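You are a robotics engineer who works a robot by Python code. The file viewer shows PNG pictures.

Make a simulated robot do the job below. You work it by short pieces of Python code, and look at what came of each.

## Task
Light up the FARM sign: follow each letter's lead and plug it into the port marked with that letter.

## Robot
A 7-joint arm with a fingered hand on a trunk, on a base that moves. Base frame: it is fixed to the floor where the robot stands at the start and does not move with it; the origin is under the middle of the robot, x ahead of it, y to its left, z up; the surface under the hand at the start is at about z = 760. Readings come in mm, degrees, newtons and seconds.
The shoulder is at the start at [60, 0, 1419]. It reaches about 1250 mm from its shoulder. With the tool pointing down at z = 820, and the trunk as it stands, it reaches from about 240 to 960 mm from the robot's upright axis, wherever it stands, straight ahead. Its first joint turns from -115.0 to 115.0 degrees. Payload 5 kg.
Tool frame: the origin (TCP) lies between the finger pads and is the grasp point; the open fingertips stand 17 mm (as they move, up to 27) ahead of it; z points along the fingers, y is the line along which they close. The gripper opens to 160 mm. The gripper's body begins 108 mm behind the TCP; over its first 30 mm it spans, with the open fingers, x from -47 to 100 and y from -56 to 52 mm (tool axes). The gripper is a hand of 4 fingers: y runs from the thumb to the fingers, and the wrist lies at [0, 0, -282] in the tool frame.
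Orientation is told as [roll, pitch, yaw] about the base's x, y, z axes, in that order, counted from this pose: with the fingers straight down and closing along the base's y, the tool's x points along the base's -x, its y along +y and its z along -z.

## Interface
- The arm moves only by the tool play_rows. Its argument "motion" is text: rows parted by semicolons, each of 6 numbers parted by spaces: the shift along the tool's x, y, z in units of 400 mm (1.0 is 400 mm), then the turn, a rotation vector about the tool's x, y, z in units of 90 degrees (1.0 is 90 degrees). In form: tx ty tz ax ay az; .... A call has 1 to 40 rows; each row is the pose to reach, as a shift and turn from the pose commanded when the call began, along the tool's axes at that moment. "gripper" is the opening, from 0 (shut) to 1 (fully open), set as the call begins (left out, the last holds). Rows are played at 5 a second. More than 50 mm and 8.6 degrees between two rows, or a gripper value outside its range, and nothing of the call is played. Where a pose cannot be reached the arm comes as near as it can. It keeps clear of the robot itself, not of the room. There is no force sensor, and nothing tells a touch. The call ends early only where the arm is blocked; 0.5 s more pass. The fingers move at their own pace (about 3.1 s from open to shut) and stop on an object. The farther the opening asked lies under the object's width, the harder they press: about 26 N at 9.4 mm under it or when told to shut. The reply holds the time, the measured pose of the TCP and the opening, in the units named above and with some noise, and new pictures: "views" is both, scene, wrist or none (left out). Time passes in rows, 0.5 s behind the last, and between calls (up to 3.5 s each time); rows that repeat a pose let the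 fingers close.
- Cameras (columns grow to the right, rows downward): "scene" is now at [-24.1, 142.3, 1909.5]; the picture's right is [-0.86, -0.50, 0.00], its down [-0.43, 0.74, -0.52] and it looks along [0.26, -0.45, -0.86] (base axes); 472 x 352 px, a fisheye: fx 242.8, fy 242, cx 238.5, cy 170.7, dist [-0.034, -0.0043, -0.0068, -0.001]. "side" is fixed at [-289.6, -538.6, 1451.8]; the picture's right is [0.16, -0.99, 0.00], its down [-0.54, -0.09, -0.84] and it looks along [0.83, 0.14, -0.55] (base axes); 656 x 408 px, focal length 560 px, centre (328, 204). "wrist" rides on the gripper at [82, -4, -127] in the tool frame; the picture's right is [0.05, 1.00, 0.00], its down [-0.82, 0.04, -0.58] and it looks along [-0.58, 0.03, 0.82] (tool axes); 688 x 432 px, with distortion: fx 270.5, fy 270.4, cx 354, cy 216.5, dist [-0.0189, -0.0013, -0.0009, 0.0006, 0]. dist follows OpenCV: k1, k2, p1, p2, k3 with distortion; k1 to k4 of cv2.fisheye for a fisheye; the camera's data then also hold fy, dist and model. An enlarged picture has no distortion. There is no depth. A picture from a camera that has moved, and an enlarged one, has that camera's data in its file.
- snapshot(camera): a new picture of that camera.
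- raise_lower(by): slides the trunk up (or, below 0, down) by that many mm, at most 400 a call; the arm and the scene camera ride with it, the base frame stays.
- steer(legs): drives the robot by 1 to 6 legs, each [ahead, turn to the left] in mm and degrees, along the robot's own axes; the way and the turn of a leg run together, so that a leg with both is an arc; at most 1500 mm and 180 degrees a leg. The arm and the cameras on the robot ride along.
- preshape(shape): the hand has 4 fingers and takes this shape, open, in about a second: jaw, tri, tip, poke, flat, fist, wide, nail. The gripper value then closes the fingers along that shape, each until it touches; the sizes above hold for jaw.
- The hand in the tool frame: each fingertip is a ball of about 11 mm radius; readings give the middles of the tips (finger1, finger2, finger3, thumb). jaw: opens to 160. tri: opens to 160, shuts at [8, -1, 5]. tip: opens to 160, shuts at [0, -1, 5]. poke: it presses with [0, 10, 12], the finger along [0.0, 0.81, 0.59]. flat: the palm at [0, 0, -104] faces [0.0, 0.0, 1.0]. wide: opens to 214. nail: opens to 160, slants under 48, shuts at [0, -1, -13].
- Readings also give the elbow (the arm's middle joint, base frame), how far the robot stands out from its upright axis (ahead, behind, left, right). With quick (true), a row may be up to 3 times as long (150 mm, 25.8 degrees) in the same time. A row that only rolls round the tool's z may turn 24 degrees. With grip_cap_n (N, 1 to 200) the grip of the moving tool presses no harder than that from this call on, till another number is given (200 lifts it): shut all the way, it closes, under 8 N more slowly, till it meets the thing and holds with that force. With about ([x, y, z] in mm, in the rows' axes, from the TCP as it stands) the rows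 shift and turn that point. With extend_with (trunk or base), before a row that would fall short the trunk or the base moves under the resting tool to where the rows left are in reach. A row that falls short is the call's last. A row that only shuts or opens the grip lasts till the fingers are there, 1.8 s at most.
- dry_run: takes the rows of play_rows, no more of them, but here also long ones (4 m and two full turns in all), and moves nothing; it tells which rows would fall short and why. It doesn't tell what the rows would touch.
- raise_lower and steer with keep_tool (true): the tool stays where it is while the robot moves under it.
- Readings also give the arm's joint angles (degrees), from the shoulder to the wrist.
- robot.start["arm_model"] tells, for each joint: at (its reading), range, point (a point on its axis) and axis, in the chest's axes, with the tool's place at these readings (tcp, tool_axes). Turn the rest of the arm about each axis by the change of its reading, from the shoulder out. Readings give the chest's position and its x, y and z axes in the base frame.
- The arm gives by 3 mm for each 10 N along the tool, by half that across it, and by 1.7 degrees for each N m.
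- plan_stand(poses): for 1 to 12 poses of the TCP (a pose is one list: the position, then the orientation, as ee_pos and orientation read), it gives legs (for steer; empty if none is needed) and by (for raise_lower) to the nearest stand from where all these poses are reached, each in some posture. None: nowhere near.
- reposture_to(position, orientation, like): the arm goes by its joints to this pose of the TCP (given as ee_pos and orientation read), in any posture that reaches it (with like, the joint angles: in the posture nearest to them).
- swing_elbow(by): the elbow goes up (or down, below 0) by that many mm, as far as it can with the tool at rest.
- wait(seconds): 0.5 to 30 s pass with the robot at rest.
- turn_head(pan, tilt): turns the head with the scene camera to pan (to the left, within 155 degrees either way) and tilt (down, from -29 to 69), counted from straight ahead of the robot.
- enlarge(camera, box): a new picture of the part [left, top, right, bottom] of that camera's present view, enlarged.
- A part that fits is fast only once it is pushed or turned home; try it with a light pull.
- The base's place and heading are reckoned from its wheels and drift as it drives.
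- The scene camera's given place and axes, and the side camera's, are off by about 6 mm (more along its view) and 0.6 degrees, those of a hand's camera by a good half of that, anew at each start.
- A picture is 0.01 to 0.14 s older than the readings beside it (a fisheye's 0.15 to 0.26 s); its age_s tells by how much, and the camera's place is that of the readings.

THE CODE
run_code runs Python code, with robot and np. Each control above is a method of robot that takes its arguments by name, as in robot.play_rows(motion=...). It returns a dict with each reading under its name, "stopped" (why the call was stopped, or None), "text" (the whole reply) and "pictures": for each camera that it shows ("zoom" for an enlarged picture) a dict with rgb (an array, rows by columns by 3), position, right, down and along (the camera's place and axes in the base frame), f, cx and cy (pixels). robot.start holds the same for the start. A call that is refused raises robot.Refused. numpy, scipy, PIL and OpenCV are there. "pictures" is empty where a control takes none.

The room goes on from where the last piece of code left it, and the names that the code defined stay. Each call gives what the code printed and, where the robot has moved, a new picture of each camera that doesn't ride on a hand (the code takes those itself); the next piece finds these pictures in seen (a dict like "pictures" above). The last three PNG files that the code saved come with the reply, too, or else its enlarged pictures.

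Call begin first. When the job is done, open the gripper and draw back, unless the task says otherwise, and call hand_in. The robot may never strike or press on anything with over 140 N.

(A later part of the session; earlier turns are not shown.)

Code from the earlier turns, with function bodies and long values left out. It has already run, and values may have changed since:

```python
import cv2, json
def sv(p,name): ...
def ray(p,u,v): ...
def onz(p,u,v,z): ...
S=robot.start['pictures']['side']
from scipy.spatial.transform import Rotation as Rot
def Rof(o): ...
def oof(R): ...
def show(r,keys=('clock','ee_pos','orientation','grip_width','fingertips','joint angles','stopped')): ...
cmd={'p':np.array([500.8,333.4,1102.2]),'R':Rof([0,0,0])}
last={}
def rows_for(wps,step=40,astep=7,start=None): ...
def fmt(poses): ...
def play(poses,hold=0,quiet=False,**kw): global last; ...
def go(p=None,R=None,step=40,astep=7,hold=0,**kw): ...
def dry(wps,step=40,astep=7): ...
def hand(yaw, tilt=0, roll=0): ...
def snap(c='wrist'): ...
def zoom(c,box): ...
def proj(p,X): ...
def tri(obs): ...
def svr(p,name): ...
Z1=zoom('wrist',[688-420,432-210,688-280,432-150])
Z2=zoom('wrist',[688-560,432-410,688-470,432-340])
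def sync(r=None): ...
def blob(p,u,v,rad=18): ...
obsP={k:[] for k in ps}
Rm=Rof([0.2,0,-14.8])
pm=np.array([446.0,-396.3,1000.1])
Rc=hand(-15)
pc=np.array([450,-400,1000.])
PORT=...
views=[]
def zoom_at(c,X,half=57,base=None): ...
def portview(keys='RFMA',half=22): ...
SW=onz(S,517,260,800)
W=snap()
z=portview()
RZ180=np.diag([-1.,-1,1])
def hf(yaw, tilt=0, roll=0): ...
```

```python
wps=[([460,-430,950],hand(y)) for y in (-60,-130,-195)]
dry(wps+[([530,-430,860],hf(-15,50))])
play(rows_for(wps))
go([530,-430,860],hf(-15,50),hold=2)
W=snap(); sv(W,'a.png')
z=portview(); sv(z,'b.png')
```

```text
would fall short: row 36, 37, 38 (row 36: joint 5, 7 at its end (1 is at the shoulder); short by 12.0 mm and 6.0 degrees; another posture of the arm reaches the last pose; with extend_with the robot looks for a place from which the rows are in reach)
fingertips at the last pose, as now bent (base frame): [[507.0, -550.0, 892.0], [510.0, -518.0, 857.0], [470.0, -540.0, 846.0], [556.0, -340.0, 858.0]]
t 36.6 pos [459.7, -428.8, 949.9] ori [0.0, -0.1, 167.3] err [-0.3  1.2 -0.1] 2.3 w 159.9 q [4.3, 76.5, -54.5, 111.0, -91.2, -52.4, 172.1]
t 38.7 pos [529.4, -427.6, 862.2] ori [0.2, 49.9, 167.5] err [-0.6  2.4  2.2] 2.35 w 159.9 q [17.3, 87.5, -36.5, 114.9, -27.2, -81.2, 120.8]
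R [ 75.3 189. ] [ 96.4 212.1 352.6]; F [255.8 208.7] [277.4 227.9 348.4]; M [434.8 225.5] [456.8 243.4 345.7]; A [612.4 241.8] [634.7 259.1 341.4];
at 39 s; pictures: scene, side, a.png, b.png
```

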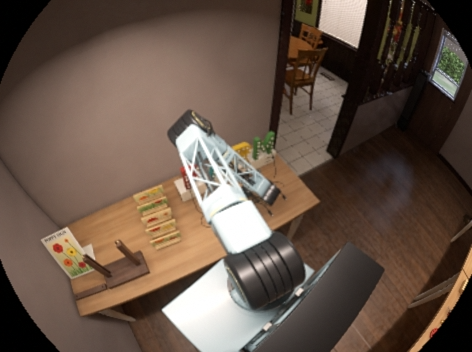

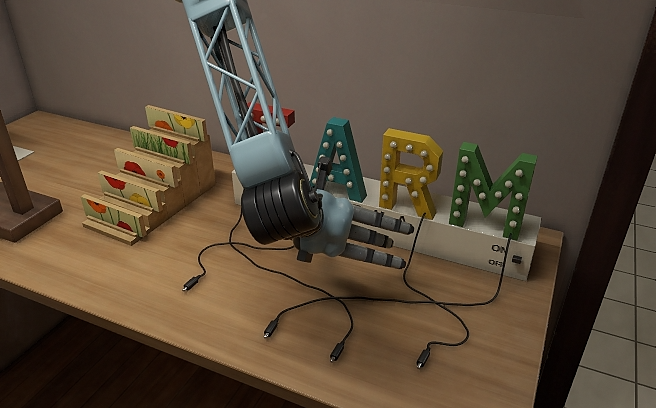

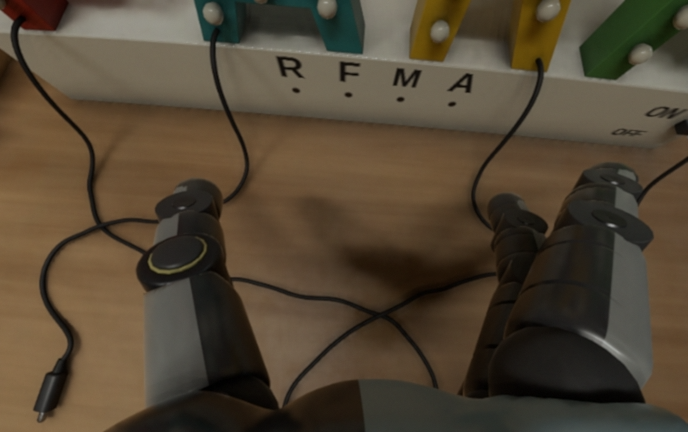

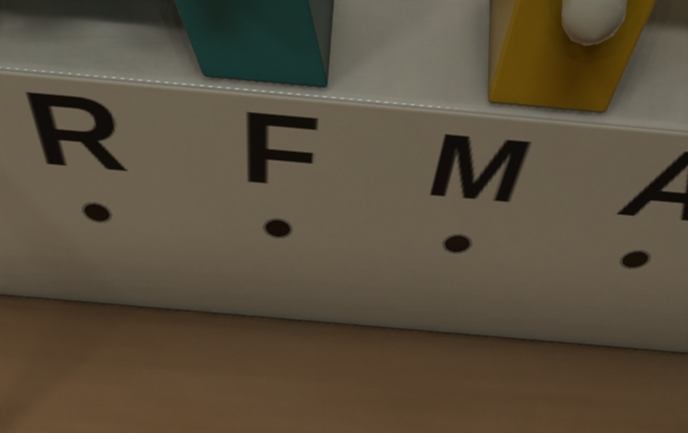

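```python
from scipy.optimize import least_squares
AM=robot.start['arm_model']
AT=np.array(AM['at']);PT=np.array(AM['point']);AX=np.array(AM['axis']);AX/=np.linalg.norm(AX,axis=1)[:,None];RG=np.array(AM['range'])
def fk(q,chest=np.array([-0.8,0,1418.6]),full=False):
    R=np.eye(3);t=np.zeros(3);pts=[]
    for i in range(7):
        pts.append(R@PT[i]+t+chest)
        Ri=Rot.from_rotvec(AX[i]*np.radians(q[i]-AT[i])).as_matrix()
        t=t+R@(PT[i]-Ri@PT[i]); R=R@Ri
    p=R@np.array(AM['tcp'])+t+chest; Rt=R@np.array(AM['tool_axes']).T
    return (p,Rt,pts) if full else (p,Rt)
def ik(p,R,q0,q3=None,chest=np.array([-0.8,0,1418.6])):
    def f(q):
        a,b=fk(q,chest); e=[*(a-p),*(Rot.from_matrix(b@R.T).as_rotvec()*500)]
        return e+([ (q[2]-q3)*1.0] if q3 is not None else list((q-q0)*0.01))
    s=least_squares(f,np.clip(q0,RG[:,0]+1,RG[:,1]-1),bounds=(RG[:,0],RG[:,1])); return s.x.round(1),round(np.linalg.norm(s.fun[:6]),1)
r=robot.wait(seconds=0.5); a,b=fk(r['joint angles']); print(a.round(1),oof(b).round(1),r['ee_pos'],r['orientation'],r['chest position'])
q0=np.array([40,70,0,100,0,-40,60.])
for q3 in(-30,-15,0,15,30):
    print('ins',q3,ik(np.array([630,-470,795]),hf(-15.7,45,4),q0,q3))
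for q3 in(-15,0,15):
    print('pick',q3,ik(np.array([480,-430,775]),hf(-15.7,45,4),q0,q3))
for n,p,y in(('A',(450,-158),155),('M',(365,-332),165),('F',(334,-453),165),('R',(346,-590),160)):
    for q3 in(-15,0,15): print(n,q3,ik(np.array([*p,775]),hf(y,0,0),np.array([40,70,0,100,0,20,-110.]),q3))
# hand-eye fit
def corr(z,x):
    A=np.stack([z['right'],z['down'],z['along']],1)
    A2=A@Rot.from_rotvec(x[3:6],degrees=True).as_matrix()
    return {**z,'position':z['position']+A@x[:3],'right':A2[:,0],'down':A2[:,1],'along':A2[:,2]}
def ports_of(y):
    c=y[:3];d=np.array([np.sin(np.radians(y[3])),-np.cos(np.radians(y[3])),0])
    return {k:c+d*y[4]*(i-1.5) for i,k in enumerate('RFMA')}
def fit_he(views,verbose=True):
    def f(x):
        P=ports_of(x[6:]);e=[]
        for z,o,_ in views:
            zz=corr(z,x)
            for k in o: e+=list((proj(zz,P[k])-o[k])*np.linalg.norm(P[k]-z['position'])/z['f']/0.3)
        return np.array(e+list(x[:3]/3)+list(x[3:6]/0.4))
    s=least_squares(f,[0,0,0,0,0,0,656,-467,794,-15.7,48.6])
    if verbose:
        print(s.x.round(2)); print('sd',np.sqrt(np.diag(np.linalg.inv(s.jac.T@s.jac))).round(2)); print((s.fun[:-6]*0.3).round(2).reshape(-1,8) if (len(s.fun)-6)%8==0 else (s.fun[:-6]*0.3).round(2))
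    return s.x
HE=fit_he(views)
```

```text
[ 529.1 -427.1  867.3] [ -0.   49.9 167.3] [529.2, -428.0, 861.9] [0.1, 49.9, 167.4] [-0.1, 0.2, 1412.2]
ins -30 (array([ 19.3,  88.5, -30. ,  97.4, -25.1, -57.6, 120.3]), np.float64(0.0))
ins -15 (array([ 32.8,  82.9, -15. ,  97.4, -27.6, -50.6, 103.1]), np.float64(0.0))
ins 0 (array([ 46.4,  81.1,   0. ,  97.4, -27.4, -43.7,  85.3]), np.float64(0.0))
ins 15 (array([ 60.1,  82.9,  15. ,  97.4, -23.8, -37.3,  65. ]), np.float64(0.0))
ins 30 (array([ 73.5,  88.5,  30. ,  97.3, -15. , -32. ,  38.9]), np.float64(0.0))
pick -15 (array([ 40.2,  85.9, -15. , 110.5, -28.3, -66. ,  92.4]), np.float64(0.0))
pick 0 (array([ 57.3,  83.6,   0. , 110.4, -31.1, -56.8,  74.1]), np.float64(0.0))
pick 15 (array([ 74.4,  85.9,  15. , 110.4, -30.1, -47.2,  53.9]), np.float64(0.0))
A -15 (array([  5.4,  76.2, -15. , 120. , -43.7, -21.3, -32.4]), np.float64(0.0))
A 0 (array([ 2.20e+01,  7.41e+01,  0.00e+00,  1.20e+02,  1.00e-01, -1.41e+01,
       -8.71e+01]), np.float64(0.0))
A 15 (array([  38.5,   76.2,   15. ,  120. ,   43.8,  -21.3, -141.6]), np.float64(0.0))
M -15 (array([ 31.5,  75.7, -15. , 116.7, -51.6, -18.6, -60.3]), np.float64(0.0))
M 0 (array([ 4.730e+01,  7.360e+01, -0.000e+00,  1.167e+02,  1.000e-01,
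       -1.030e+01, -1.225e+02]), np.float64(0.0))
M 15 (array([  58.4,   74.6,   10.5,  116.8,   42.4,  -15. , -172. ]), np.float64(0.9))
F -15 (array([ 44.7,  75.4, -15. , 107. , -82.7, -14.6, -41.1]), np.float64(0.0))
F 0 (array([  58.7,   73.6,   -0. ,  107. ,    2.1,   -0.6, -135.9]), np.float64(0.0))
F 15 (array([  59.9,   73.6,    1.1,  107.3,   37.5,   -1.4, -172. ]), np.float64(2.9))
R -15 (array([  52.6,   78.2,  -15. ,   88.4,   47.6,   20. , -171.6]), np.float64(0.0))
R 0 (array([ 6.41e+01,  7.67e+01, -0.00e+00,  8.84e+01, -1.00e-01,  1.49e+01,
       -1.34e+02]), np.float64(0.0))
R 15 (array([ 75.5,  78.2,  15. ,  88.4, -47.7,  20.1, -96.4]), np.float64(0.0))
[-6.0000e-02  1.5000e+00 -4.9700e+00  5.8000e-01 -3.9000e-01  9.3000e-01
  6.4515e+02 -4.7051e+02  8.0414e+02 -1.5970e+01  4.7500e+01]
sd [0.86 0.9  1.09 0.13 0.14 0.13 0.56 0.14 0.36 0.2  0.21]
[[ 0.22 -0.36  0.26 -0.2   0.25 -0.07  0.16  0.11]
 [-0.14  0.17 -0.11  0.05 -0.13 -0.1  -0.15 -0.17]
 [-0.16  0.26 -0.05  0.18 -0.02  0.09 -0.14  0.04]
 [ 0.16  0.09 -0.12  0.01 -0.13 -0.    0.1  -0.09]]
at 40 s; pictures: scene, side
```

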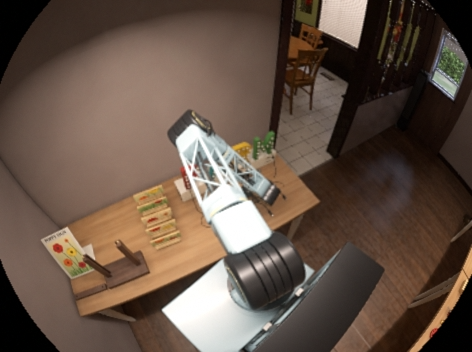

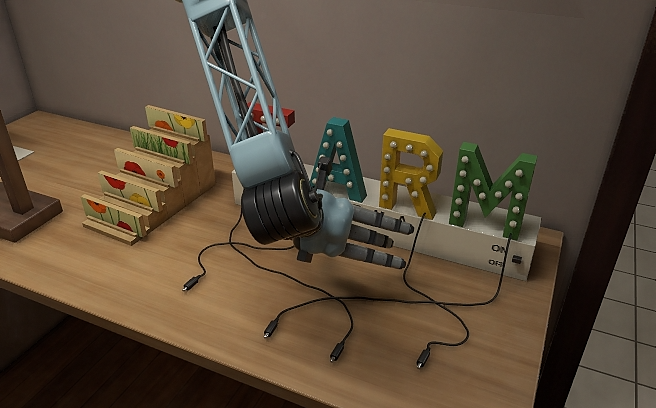

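```python
np.set_printoptions(suppress=True,linewidth=160)
PORT=ports_of(HE[6:])
def repo(p,R,q3=0,q0=None):
    global last
    ch=np.array(robot.wait(seconds=0.5)['chest position'])
    q,e=ik(np.array(p,float),R,np.array([45,75,0,100,0,-40,60.]) if q0 is None else np.array(q0,float),q3,ch); print('like',q,e)
    r=robot.reposture_to(position=[float(x) for x in p],orientation=[float(x) for x in oof(R)],like=[float(x) for x in q]); last=r
    cmd['p'],cmd['R']=np.array(p,float),R; show(r,('clock','ee_pos','orientation','joint angles','chest position','stopped')); return r
def safe(wps,step=40,astep=7,**kw):
    P=rows_for(wps,step,astep); Q=P
    if len(P)>40: Q=[P[int(round(i))] for i in np.linspace(0,len(P)-1,40)]
    t=robot.dry_run(motion=fmt(Q))['text']
    if not t.startswith('every row is in reach'):
        print(t); raise RuntimeError('dry run fails')
    return play(P,**kw)
go([500,-430,930],hf(-15,45))
repo([500,-430,930],hf(-16,45))
YAW=HE[9]; N=np.array([np.cos(np.radians(YAW)),np.sin(np.radians(YAW)),0]); SR=np.array([N[1],-N[0],0]); UP=np.array([0,0,1.]); C0=HE[6:9].copy()
def F(s,d,z): 
    p=C0+SR*s-N*d; p[2]=z; return p
def SD(p): p=np.array(p); return np.array([(p-C0)@SR,-(p-C0)@N,p[2]]).round(1)
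safe([(F(0,80,830),hf(-16,50,0))],hold=2)
z=portview(); sv(z,'a.png')
safe([(F(-20,110,830),hf(-36,55,10))],hold=2)
z=portview(); sv(z,'b.png')
safe([(F(20,110,850),hf(4,60,-10))],hold=2)
z=portview(); sv(z,'c.png')
HE=fit_he(views)
```

```text
t 40.5 pos [499.4, -428.0, 929.4] ori [-0.1, 44.9, 166.9] err [-0.6  2.  -0.6] 1.97 w 159.9 q [15.4, 80.3, -42.3, 122.8, -35.6, -79.7, 123.8]
like [ 56.5  64.1   0.  123.5 -36.2 -50.9  83.7] 0.0
clock: 44.9 | ee_pos: [499.7, -429.7, 929.6] | orientation: [0.3, 44.9, 164.1] | joint angles: [57.2, 64.1, 0.8, 123.5, -35.9, -50.5, 82.6] | chest position: [-0.2, 0.3, 1413.2] | stopped: None
t 46.2 pos [568.2, -450.1, 830.2] ori [-0.2, 50.1, 163.7] err [-0.  -1.6  0.2] 0.22 w 159.9 q [56.0, 78.2, 3.7, 108.0, -33.8, -52.8, 81.8]
R [ 64.5 202.9] [ 71.8 218.8 326.1]; F [253.4 212.4] [256.  224.5 318.2]; M [439.8 221.8] [437.3 229.9 309.3]; A [623.7 231. ] [615.7 235.6 302.7]; 
t 48.0 pos [543.5, -420.5, 829.7] ori [17.6, 53.9, 158.4] err [-1.4  0.5 -0.3] 0.33 w 159.9 q [48.3, 82.3, 7.1, 115.0, 0.4, -72.7, 69.2]
R [ 71.3 239.1] [ 83.  260.8 522.1]; F [280. 223.] [285.1 240.1 420.4]; M [461. 209.] [460.9 221.9 341. ]; A [619.6 196.8] [615.2 206.2 271.2]; 
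t 50.4 pos [533.1, -460.2, 849.2] ori [-19.1, 58.5, 167.4] err [-0.8 -0.7 -0.8] 0.22 w 159.9 q [62.1, 80.6, -3.2, 98.5, -73.2, -63.1, 103.5]
R [ 74.6 167.9] [ 79.9 188.  291.8]; F [235.4 197.9] [238.4 215.8 334.5]; M [413.5 231.1] [413.1 246.4 388.7]; A [611.9 268. ] [606.4 280.7 452.5]; 
[   0.39    0.27   -3.66    0.46   -0.43    0.51  645.77 -470.4   803.2   -15.52   47.42]
sd [0.59 0.43 0.67 0.07 0.1  0.1  0.36 0.12 0.19 0.15 0.16]
[[ 0.61 -0.08  0.53 -0.09  0.5  -0.12  0.5  -0.09]
 [-0.48  0.28 -0.43  0.11 -0.36 -0.11 -0.25 -0.23]
 [ 0.03  0.36 -0.16  0.17 -0.33 -0.04 -0.56 -0.21]
 [ 0.41  0.37  0.17  0.29  0.18  0.3   0.4   0.23]
 [ 0.4   0.41  0.13  0.42  0.14  0.49  0.44  0.5 ]
 [-0.09  0.08 -0.37  0.31 -0.45  0.58 -0.44  0.75]
 [-0.04 -0.73 -0.28 -1.05 -0.29 -1.3   0.04 -1.67]]
at 51 s; pictures: scene, side, a.png, b.png, c.png
```

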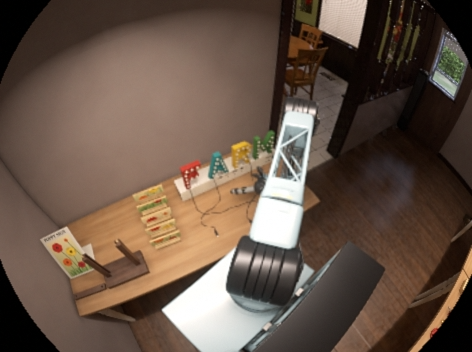

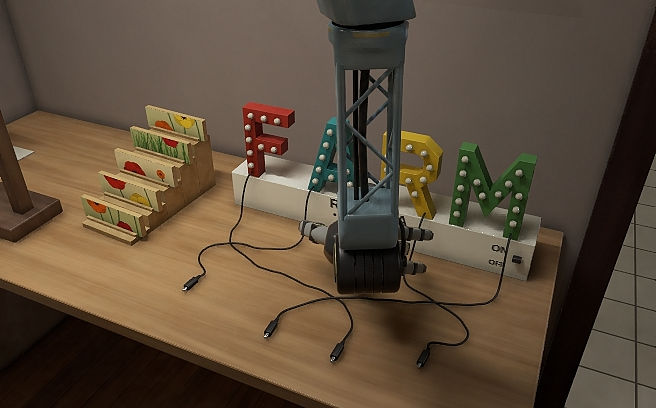

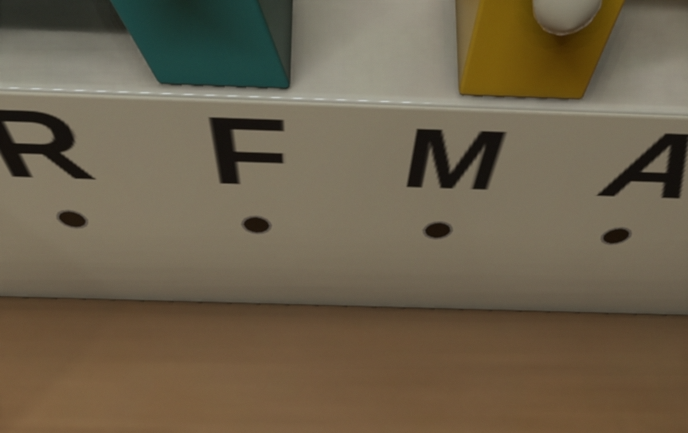

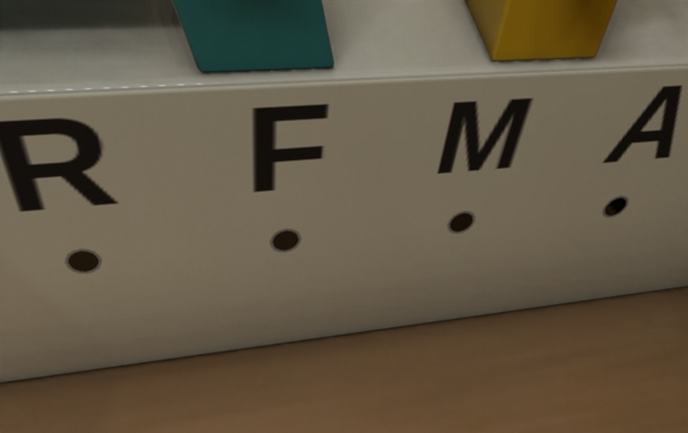

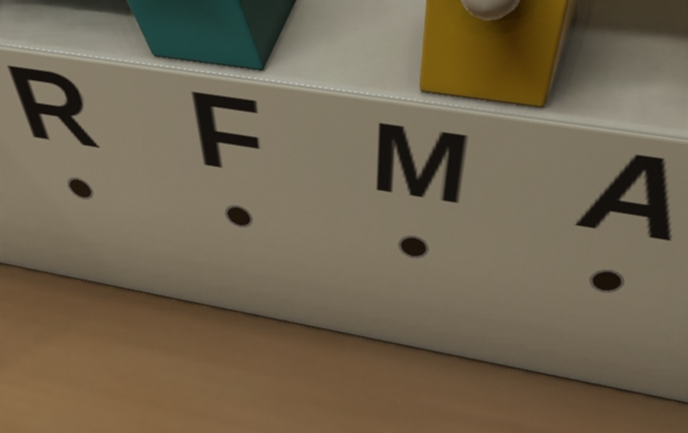

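```python
PORT=ports_of(HE[6:]); YAW=HE[9]; N=np.array([np.cos(np.radians(YAW)),np.sin(np.radians(YAW)),0]); SR=np.array([N[1],-N[0],0]); C0=HE[6:9].copy()
def onface(p,u,v,d0=0):
    o,d=ray(p,u,v); return o+d*((C0-N*d0-o)@N)/(d@N)
for i,pts in((0,[(20,297),(660,325)]),(1,[(20,302),(660,359)]),(4,[(20,296),(660,313)])):
    z=corr(views[i][0],HE); H,Wd=z['rgb'].shape[:2]
    for u,v in pts:
        if i<2: u,v=Wd-1-u,H-1-v
        if i==1: z=corr(views[2][0],HE)
        print(i,SD(onface(z,u,v)))
print('rack',[onz(S,u,v,760).round() for u,v in((133,245),(82,228),(215,185))])
safe([(F(0,190,930),hf(-16,30)),([470,-200,900],hand(160,0))],hold=2,gripper=0.4)
W=snap(); sv(W,'a.png')
z=zoom_at('wrist',[450,-160,766],57); sv(z,'b.png'); PA1=corr(z,HE)
```

```text
0 [-101.1    0.   763.2]
0 [ 93.    0.  763.4]
1 [-106.2   -0.   763. ]
1 [ 85.4  -0.  763.8]
4 [-98.8   0.  765.2]
4 [ 98.4   0.  766.1]
rack [array([545.,   0., 760.]), array([584., 134., 760.]), array([799., -87., 760.])]
t 54.1 pos [469.4, -200.4, 901.2] ori [0.3, 0.1, 160.0] err [-0.6 -0.4  1.2] 0.32 w 63.2 q [24.2, 56.9, -1.9, 126.7, -20.8, -4.0, 105.6]
at 54 s; pictures: scene, side, a.png, b.png
```

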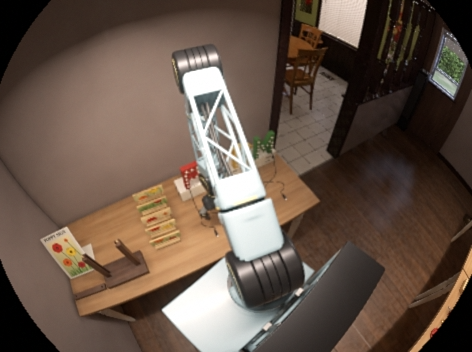

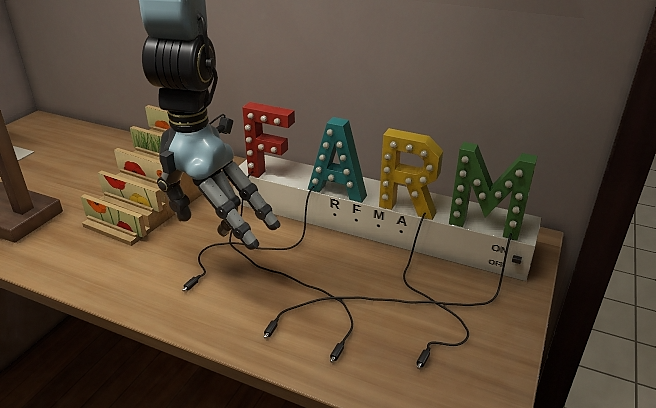

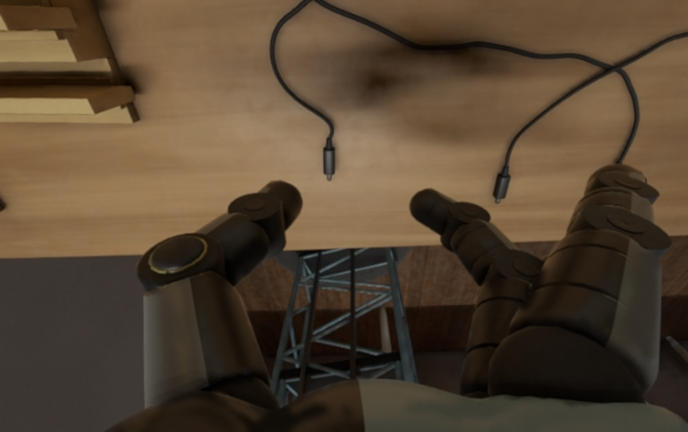

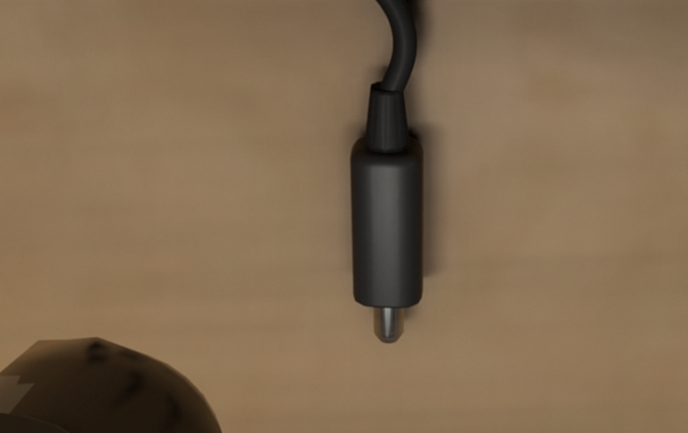

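```python
TZ=763.3
for n,(u,v,h) in dict(tip=(389,343,6),l1=(351,160,6),r1=(423,160,6),l2=(353,290,6),r2=(422,290,6),fronttop=(388,306,12),reartop=(388,160,12),relief=(388,90,7),pl=(374,318,6),pr=(404,318,6)).items(): print(n,onz(PA1,u,v,TZ+h).round(1))
zs=zoom('side',[140,250,249,318]); 
a=cv2.resize(zs['rgb'][120:290,220:400],None,fx=3,fy=3,interpolation=cv2.INTER_CUBIC); sv(np.clip(a*1.8,0,255).astype(np.uint8),'a.png')
safe([([420,-190,830],hand(110,20))],hold=2)
z=zoom_at('wrist',[448,-162,769],57); sv(z,'b.png'); PA2=corr(z,HE)
sv(snap(),'c.png')
```

```text
tip [ 430.1 -159.1  769.3]
l1 [ 464.3 -165.2  769.3]
r1 [ 460.6 -176.7  769.3]
l2 [ 441.9 -156.7  769.3]
r2 [ 438.1 -168.3  769.3]
fronttop [ 439.7 -163.   775.3]
reartop [ 464.4 -172.4  775.3]
relief [ 473.8 -175.6  770.3]
pl [ 435.6 -158.3  769.3]
pr [ 434.  -163.4  769.3]
t 56.3 pos [419.9, -190.9, 828.5] ori [0.3, -19.9, 110.1] err [-0.1 -0.9 -1.5] 0.36 w 63.2 q [46.6, 68.8, 11.4, 116.9, -5.7, 12.5, 124.8]
at 56 s; pictures: scene, side, a.png, b.png, c.png
```

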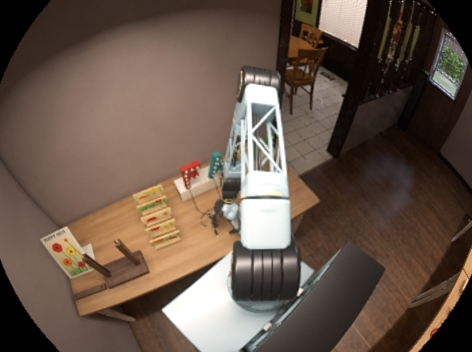

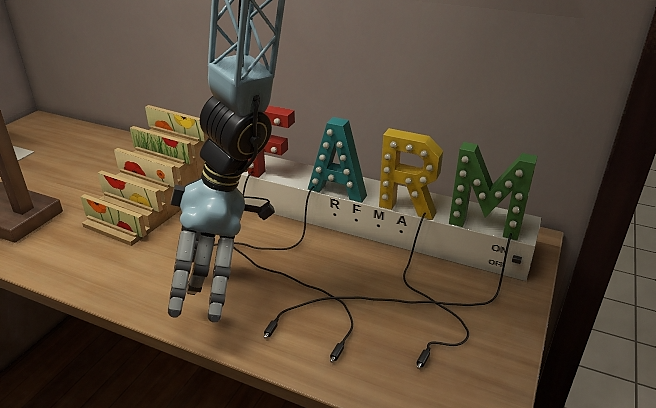

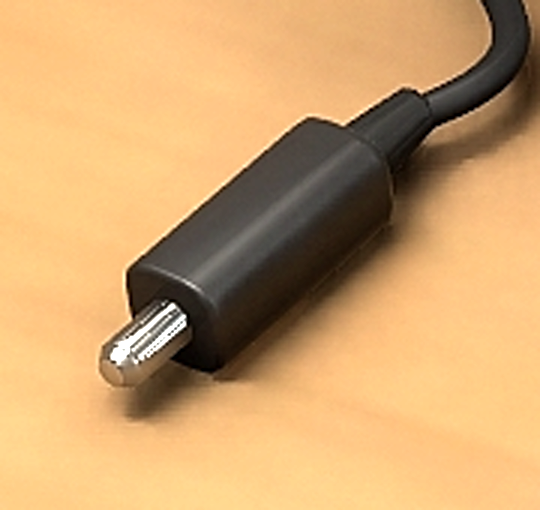

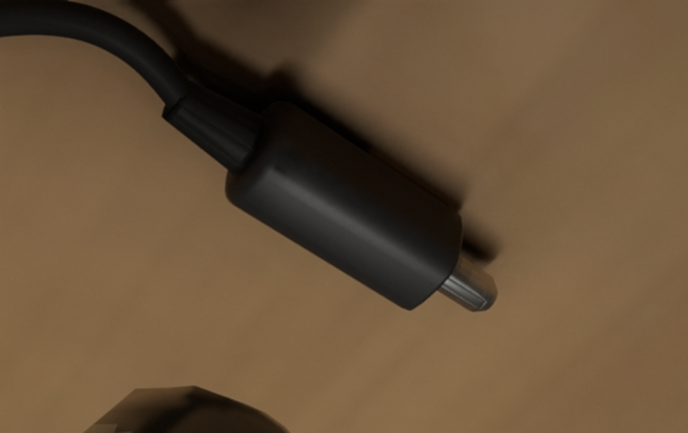

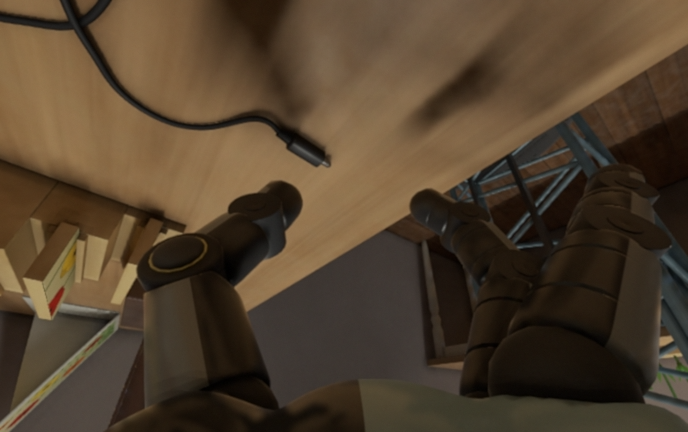

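```python
from scipy.spatial import ConvexHull
DIM=dict(L=27.5,hw=6.0,n=4.0,pl=9.5,pr=2.75,rl=10.,r1=3.6,r2=2.8)
def parts(D=None):
    D=D or DIM; t=np.linspace(0,2*np.pi,48,endpoint=False); c,s=np.cos(t),np.sin(t)
    e=2/D['n']; sq=np.stack([np.sign(c)*abs(c)**e,np.sign(s)*abs(s)**e],1); ci=np.stack([c,s],1)
    ring=lambda u,xy: np.c_[np.full(len(xy),u),xy]
    return {'b':np.vstack([ring(0,sq*(D['hw']-0.2)),ring(-0.5,sq*D['hw']),ring(-D['L']+1.5,sq*D['hw']),ring(-D['L'],sq*(D['hw']-1.2))]),
            'p':np.vstack([ring(0,ci*D['pr']),ring(D['pl']-1.6,ci*D['pr']),ring(D['pl'],ci*(D['pr']-1.3))]),
            'r':np.vstack([ring(-D['L'],ci*D['r1']),ring(-D['L']-D['rl'],ci*D['r2'])])}
def PR(x): return Rot.from_euler('ZYX',[x[3],-x[4],x[5]],degrees=True).as_matrix()  # yaw, pitch (nose up), roll
def hulls(z,x,D=None):
    out={}
    for k,P in parts(D).items():
        uv=proj(z,P@PR(x).T+x[:3]); h=ConvexHull(uv); out[k]=(uv[h.vertices],h.equations)
    return out
def sil_res(z,x,pts,D=None):
    H=hulls(z,x,D); sc=np.linalg.norm(x[:3]-z['position'])/z['f']; e=[]
    for k,L in pts.items():
        for u,v in L: e.append((H[k][1]@[u,v,1]).max()*sc)
    return e
def overlay(z,x,gain=1.6,pts=None,extra=None,D=None):
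    im=np.clip(255*(z['rgb']/255.)**(1/gain),0,255).astype(np.uint8).copy()
    if x is not None:
        for k,(uv,_) in hulls(z,np.array(x),D).items(): cv2.polylines(im,[np.round(uv*16).astype(np.int32)],True,{'b':(0,255,0),'p':(255,0,0),'r':(0,200,255)}[k],1,cv2.LINE_AA,4)
    for L in (pts or {}).values():
        for u,v in L: cv2.circle(im,(int(u),int(v)),2,(255,255,0),-1)
    for X in (extra if extra is not None else []):
        u,v=proj(z,X); cv2.drawMarker(im,(int(round(u)),int(round(v))),(255,0,255),cv2.MARKER_CROSS,10,1)
    return im
p1={'b':[(351,165),(352,230),(353,290),(423,165),(423,230),(422,290),(388,307),(370,306),(405,306),(362,138)],'p':[(374,315),(374,328),(404,315),(404,328),(389,343)],'r':[(367,130),(370,95),(408,130),(405,97),(378,83)]}
p2={'b':[(240,209),(320,256),(400,304),(226,185),(425,299),(445,279),(460,245),(462,225)],'p':[(448,295),(468,307),(497,293),(492,306),(485,271)],'r':[(175,128),(215,160),(165,109),(178,99)]}
def f(y):
    D=dict(DIM,L=y[5],hw=y[6],pl=y[7],n=y[8],pr=y[9],rl=y[10]); x=np.array([*y[:4],0,0]); 
    return sil_res(PA1,x,p1,D)+sil_res(PA2,x,p2,D)+[0*y[4],(y[8]-4)*0.1]
s=least_squares(f,[440,-163,769.3,160,0,27.5,6,9.5,4,2.75,10]); print(s.x.round(2),np.round(s.fun,2))
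y=s.x; D=dict(DIM,L=y[5],hw=y[6],pl=y[7],n=y[8],pr=y[9],rl=y[10]); xA=np.array([*y[:4],0,0])
sv(overlay(PA1,xA,pts=p1,D=D),'a.png'); sv(overlay(PA2,xA,pts=p2,D=D),'b.png')
```

```text
[  438.4   -162.03   768.27   159.74 -1010.91    27.28     6.02     9.55     3.7      2.66     9.01] [-0.08  0.02  0.1  -0.04 -0.01 -0.16 -0.7  -0.7  -0.9   0.38 -0.02  0.02  0.07  0.06 -0.87 -0.02 -0.08  0.24  0.26  1.38  0.29  0.06 -0.06 -0.55  0.77  0.65
  0.45  0.42  0.11  0.04  0.26  0.6  -0.27  0.34  0.54 -0.12 -1.15 -0.   -0.03]
at 56 s; pictures: a.png, b.png
```

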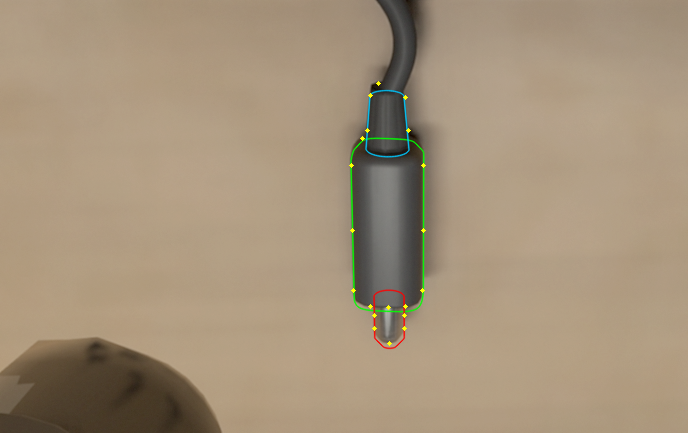

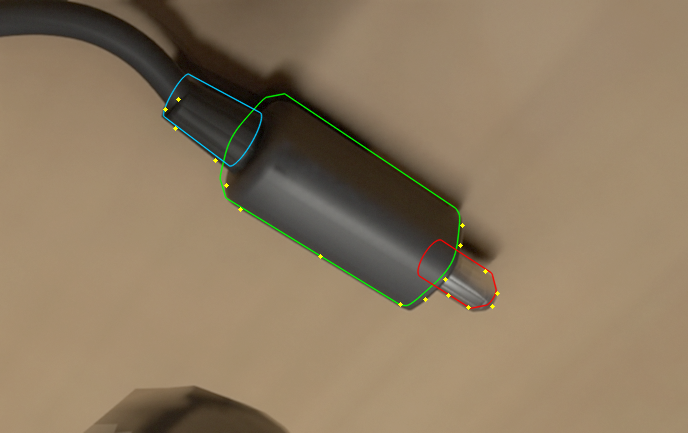

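```python
DIM.update(L=27.2,pl=9.5,pr=2.7,n=3.7,rl=10)
PC=np.array([0,-1.1,5.3])
def tcp_for(P,R): return np.array(P,float)-R@PC
def meas(r=None):
    r=r or last; return np.array(r['ee_pos']),Rof(r['orientation'])
def pinch(r=None):
    p,R=meas(r); return p+R@PC
def gop(P,R=None,**kw):
    R=cmd['R'] if R is None else R
    return safe([(tcp_for(P,R),R)],**kw)
def nudge(d,**kw): return go(cmd['p']+np.array(d,float),**kw)
gA=xA[:3]-PR(xA)[:,0]*14
RA=hand(159.7,0,3.5)
gop([gA[0],gA[1],TZ+45],RA,hold=3,gripper=0.16)
show(last)
z=zoom_at('wrist',[*gA[:2],775],57); PA3=corr(z,HE); sv(overlay(PA3,xA,extra=[[*pinch()[:2],TZ+12]]),'a.png')
print(pinch().round(1),gA.round(1))
zs=zoom('side',[140,230,249,298]); sv(zs,'b.png')
```

```text
t 58.9 pos [451.2, -167.4, 815.0] ori [3.5, 0.0, 159.8] err [-0.1  0.2  1.3] 0.1 w 24.5 q [12.7, 68.7, -7.7, 124.0, -16.6, -12.9, 110.9]
clock: 58.9 | ee_pos: [451.2, -167.4, 815.0] | orientation: [3.5, 0.0, 159.8] | grip_width: 24.5 | fingertips: [[30.1, 121.0, -12.1], [-0.2, 23.0, 4.9], [-29.4, 120.9, -11.7], [-0.1, -24.7, 3.8]] | joint angles: [12.7, 68.7, -7.7, 124.0, -16.6, -12.9, 110.9] | stopped: None
[ 451.5 -166.7  809.6] [ 451.5 -166.9  768.3]
at 59 s; pictures: scene, side, a.png, b.png
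```

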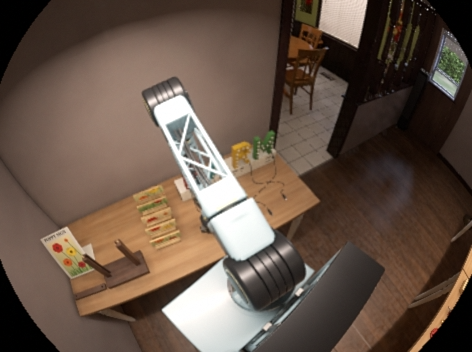

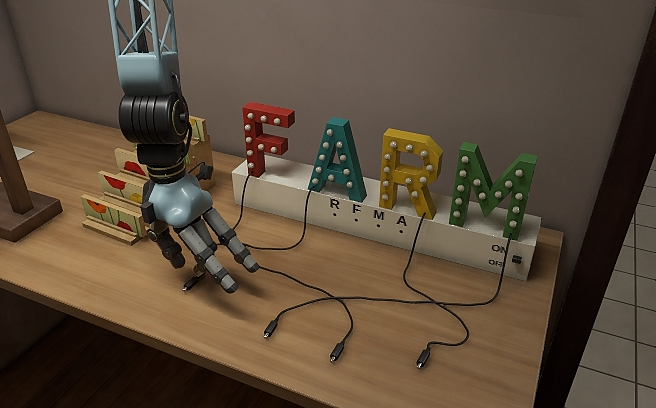

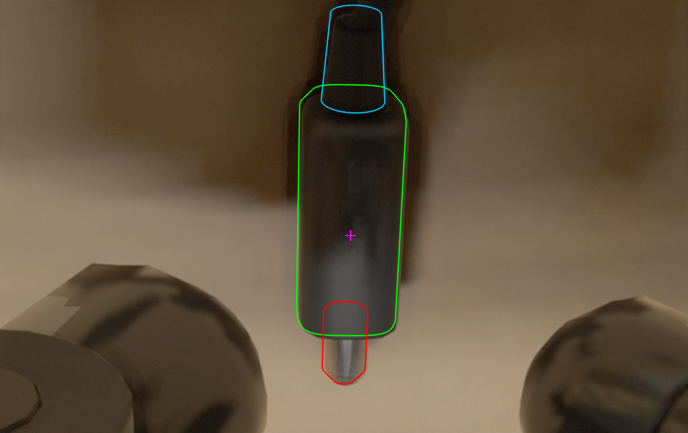

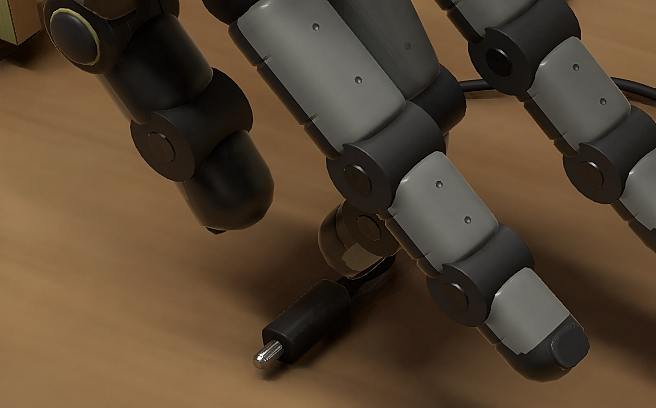

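```python
gop([gA[0],gA[1],TZ+17],RA,hold=2,step=15)
for i in range(5):
    nudge([0,0,-1.5],hold=1); print('   pinch',pinch().round(1),last['fingertips'][1],last['fingertips'][3])
z=zoom_at('wrist',[*gA[:2],772],57); PA3=corr(z,HE); sv(overlay(PA3,xA,extra=[pinch()]),'a.png')
zs=zoom('side',[140,240,249,308]); sv(zs,'b.png')
```

```text
t 60.0 pos [451.4, -167.0, 786.3] ori [3.5, 0.1, 159.7] err [0.1 0.6 0.6] 0.1 w 24.5 q [12.7, 72.2, -7.6, 121.5, -15.6, -13.9, 110.4]
t 60.4 pos [451.5, -167.6, 784.3] ori [3.5, 0.1, 159.9] err [0.2 0.  0.1] 0.22 w 24.5 q [12.7, 72.4, -7.6, 121.4, -15.6, -13.9, 110.4]
   pinch [ 451.8 -166.9  778.9] [-0.2, 23.0, 4.9] [-0.1, -24.7, 3.8]
t 61.0 pos [451.2, -168.4, 782.5] ori [3.5, 0.1, 159.9] err [-0.1 -0.8 -0.2] 0.22 w 24.5 q [12.2, 72.4, -8.0, 121.4, -17.3, -14.1, 112.3]
   pinch [ 451.5 -167.7  777.1] [-0.2, 23.0, 4.9] [-0.1, -24.7, 3.8]
t 61.4 pos [451.7, -167.4, 780.9] ori [3.5, 0.1, 159.9] err [ 0.4  0.2 -0.3] 0.22 w 24.9 q [12.3, 72.6, -8.0, 121.2, -17.2, -14.1, 112.3]
   pinch [ 452.  -166.7  775.5] [-0.2, 23.0, 4.9] [-0.1, -24.7, 3.8]
t 62.1 pos [451.7, -167.4, 780.5] ori [3.5, 0.1, 159.8] err [0.4 0.2 0.8] 0.14 w 25.1 q [12.4, 72.7, -7.9, 121.1, -17.3, -14.1, 112.2]
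   pinch [ 452.  -166.7  775.1] [-0.2, 23.0, 4.9] [-0.1, -24.7, 3.8]
t 62.9 pos [452.7, -167.1, 779.6] ori [3.2, 0.1, 159.7] err [1.4 0.5 1.4] 0.32 w 26.0 q [12.6, 72.7, -7.7, 121.0, -17.4, -14.0, 112.1]
   pinch [ 453.  -166.4  774.2] [-0.2, 23.0, 4.9] [0.6, -24.5, 3.4]
at 63 s; pictures: scene, side, a.png, b.png
```

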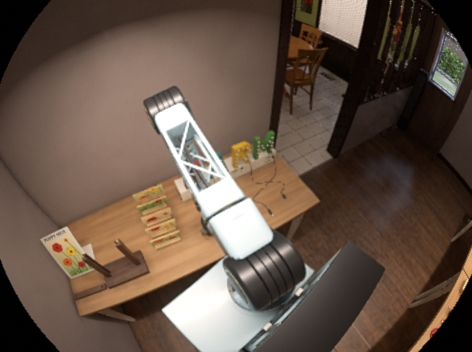

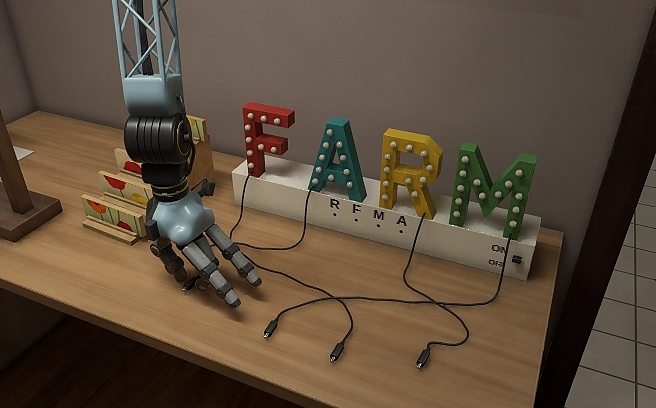

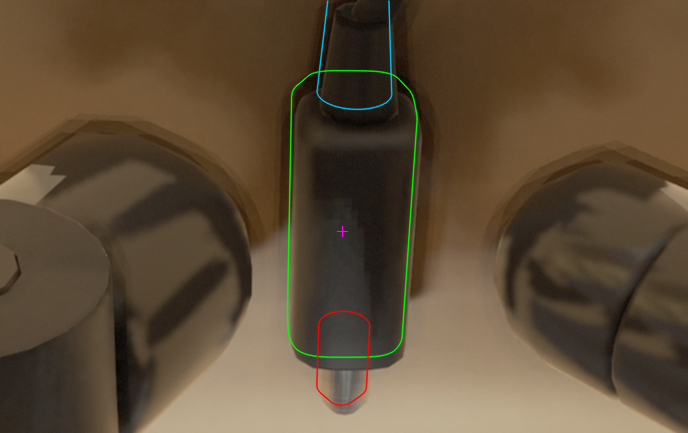

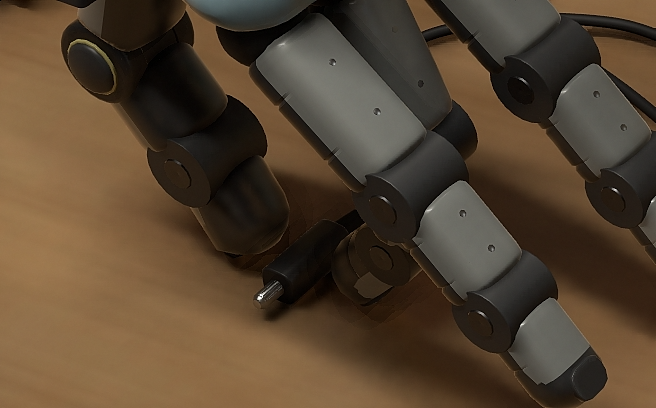

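```python
RA=hand(159.7,0,0)
gop([gA[0]-1.5,gA[1]+0.3,775.0],RA,hold=1,step=15)
r=go(hold=8,gripper=0.0,grip_cap_n=10); show(r)
r=go(hold=4); show(r)
z=zoom_at('wrist',pinch(),57); PA3=corr(z,HE); sv(overlay(PA3,xA,extra=[pinch()]),'a.png')
r=nudge([0,0,20],step=5,hold=3); show(r)
z=zoom_at('wrist',pinch(),57); PA4=corr(z,HE); sv(overlay(PA4,None,extra=[pinch()]),'b.png')
zs=zoom('side',[140,240,249,308]); sv(overlay(zs,None),'c.png')
```

```text
t 64.0 pos [451.1, -166.8, 780.6] ori [-0.3, -0.1, 159.8] err [1.4 0.8 0.3] 0.33 w 25.9 q [17.9, 72.4, -5.1, 121.1, -20.6, -14.3, 110.9]
t 66.9 pos [449.5, -167.7, 781.4] ori [-0.2, -0.1, 159.8] err [-0.2 -0.1  1.1] 0.24 w 5.5 q [17.8, 72.1, -5.1, 121.3, -20.6, -14.2, 110.9]
clock: 66.9 | ee_pos: [449.5, -167.7, 781.4] | orientation: [-0.2, -0.1, 159.8] | grip_width: 5.5 | fingertips: [[29.7, 110.8, -4.1], [-0.3, 7.9, 4.7], [-30.2, 110.9, -4.3], [0.7, -14.3, 2.4]] | joint angles: [17.8, 72.1, -5.1, 121.3, -20.6, -14.2, 110.9] | stopped: None
t 68.0 pos [449.4, -167.7, 781.4] ori [-0.2, -0.1, 159.8] err [-0.3 -0.1  1.1] 0.24 w 5.5 q [17.8, 72.1, -5.1, 121.3, -20.6, -14.2, 110.9]
clock: 68.0 | ee_pos: [449.4, -167.7, 781.4] | orientation: [-0.2, -0.1, 159.8] | grip_width: 5.5 | fingertips: [[29.7, 110.8, -4.1], [-0.3, 7.9, 4.7], [-30.2, 110.9, -4.3], [0.7, -14.3, 2.4]] | joint angles: [17.8, 72.1, -5.1, 121.3, -20.6, -14.2, 110.9] | stopped: None
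t 69.9 pos [449.5, -168.1, 799.5] ori [-0.3, -0.1, 159.8] err [-0.2 -0.5 -0.8] 0.33 w 0.1 q [18.2, 69.9, -4.9, 123.0, -20.6, -13.6, 110.4]
clock: 69.9 | ee_pos: [449.5, -168.1, 799.5] | orientation: [-0.3, -0.1, 159.8] | grip_width: 0.1 | fingertips: [[30.2, 107.6, -2.4], [-0.3, 6.7, 6.6], [-29.6, 107.0, -1.9], [1.0, -11.2, 3.7]] | joint angles: [18.2, 69.9, -4.9, 123.0, -20.6, -13.6, 110.4] | stopped: None
at 70 s; pictures: scene, side, a.png, b.png, c.png
```

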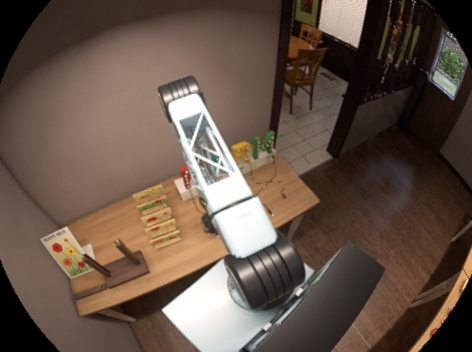

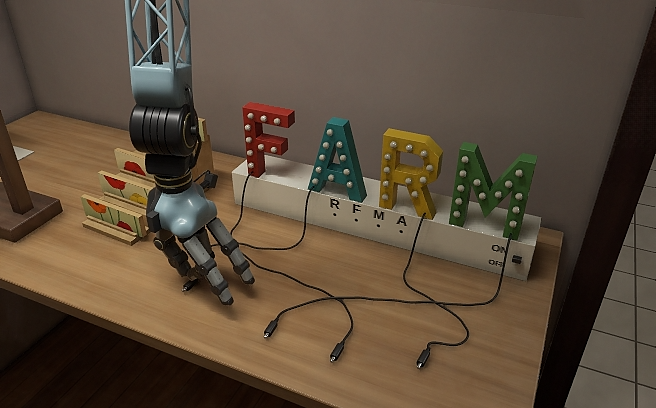

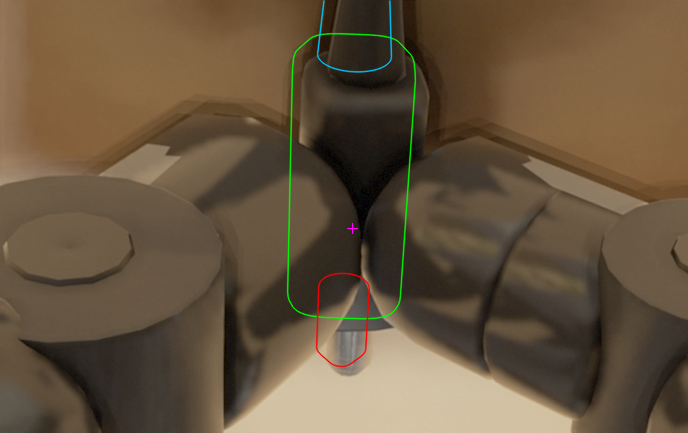

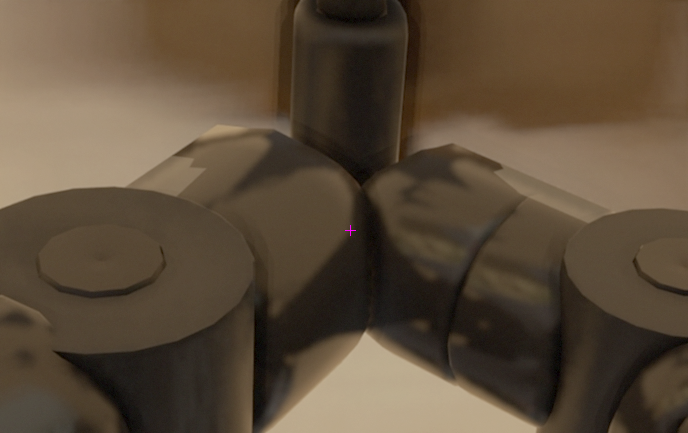

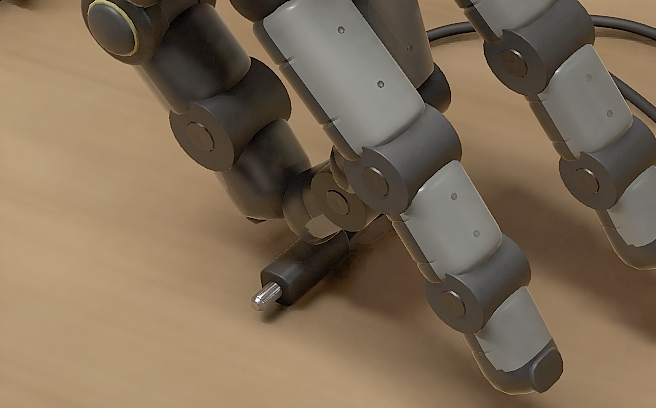

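```python
nudge([0,0,40],gripper=0.2)
r=robot.preshape(shape='nail'); show(r)
r=go(hold=14,gripper=22/160); show(r)
safe([([440,-230,850],hand(205,0))],hold=2); show(last)
zs=zoom_at('side',cmd['p']+[0,0,5],55,base=S); sv(overlay(zs,None),'a.png')
z=zoom_at('wrist',cmd['p']+[0,0,10],57); sv(overlay(z,None),'b.png')
r=go(hold=10,gripper=10/160); show(r)
zs=zoom_at('side',cmd['p']+[0,0,5],55,base=S); sv(overlay(zs,None),'c.png')
```

```text
t 70.8 pos [448.6, -166.8, 840.5] ori [-0.2, -0.1, 159.8] err [-1.1  0.8  0.2] 0.24 w 31.9 q [18.7, 64.7, -4.4, 126.5, -20.3, -11.9, 109.5]
clock: 71.7 | ee_pos: [448.6, -166.8, 840.3] | orientation: [-0.3, -0.1, 159.8] | grip_width: 159.7 | fingertips: [[29.9, 122.7, -13.9], [0.3, 90.1, 7.1], [-29.8, 123.3, -14.8], [-0.3, -90.2, 5.2]] | joint angles: [18.8, 64.7, -4.4, 126.5, -20.4, -11.9, 109.5] | stopped: None
t 77.5 pos [448.7, -166.8, 840.3] ori [-0.3, -0.1, 159.8] err [-1.   0.8  0. ] 0.33 w 22.8 q [18.8, 64.7, -4.4, 126.5, -20.4, -11.9, 109.5]
clock: 77.5 | ee_pos: [448.7, -166.8, 840.3] | orientation: [-0.3, -0.1, 159.8] | grip_width: 22.8 | fingertips: [[29.8, 122.2, -11.8], [-0.1, 21.6, -11.7], [-30.0, 121.6, -12.5], [0.3, -25.0, -14.7]] | joint angles: [18.8, 64.7, -4.4, 126.5, -20.4, -11.9, 109.5] | stopped: None
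t 79.7 pos [440.7, -230.1, 848.6] ori [0.1, -0.1, -155.0] err [ 0.7 -0.1 -1.4] 0.14 w 22.8 q [20.7, 64.3, -10.2, 124.6, -47.5, -12.4, 86.7]
clock: 79.7 | ee_pos: [440.7, -230.1, 848.6] | orientation: [0.1, -0.1, -155.0] | grip_width: 22.8 | fingertips: [[29.8, 122.2, -11.8], [-0.1, 21.6, -11.7], [-30.0, 121.6, -12.5], [0.3, -25.0, -14.7]] | joint angles: [20.7, 64.3, -10.2, 124.6, -47.5, -12.4, 86.7] | stopped: None
t 83.2 pos [440.7, -229.6, 848.6] ori [0.1, -0.1, -155.1] err [ 0.7  0.4 -1.4] 0.17 w 10.0 q [20.7, 64.3, -10.2, 124.6, -47.5, -12.4, 86.7]
clock: 83.2 | ee_pos: [440.7, -229.6, 848.6] | orientation: [0.1, -0.1, -155.1] | grip_width: 10.0 | fingertips: [[29.8, 122.2, -11.8], [-0.3, 14.8, -12.5], [-29.9, 117.4, -8.5], [-0.2, -18.0, -14.4]] | joint angles: [20.7, 64.3, -10.2, 124.6, -47.5, -12.4, 86.7] | stopped: None
at 83 s; pictures: scene, side, a.png, b.png, c.png
```

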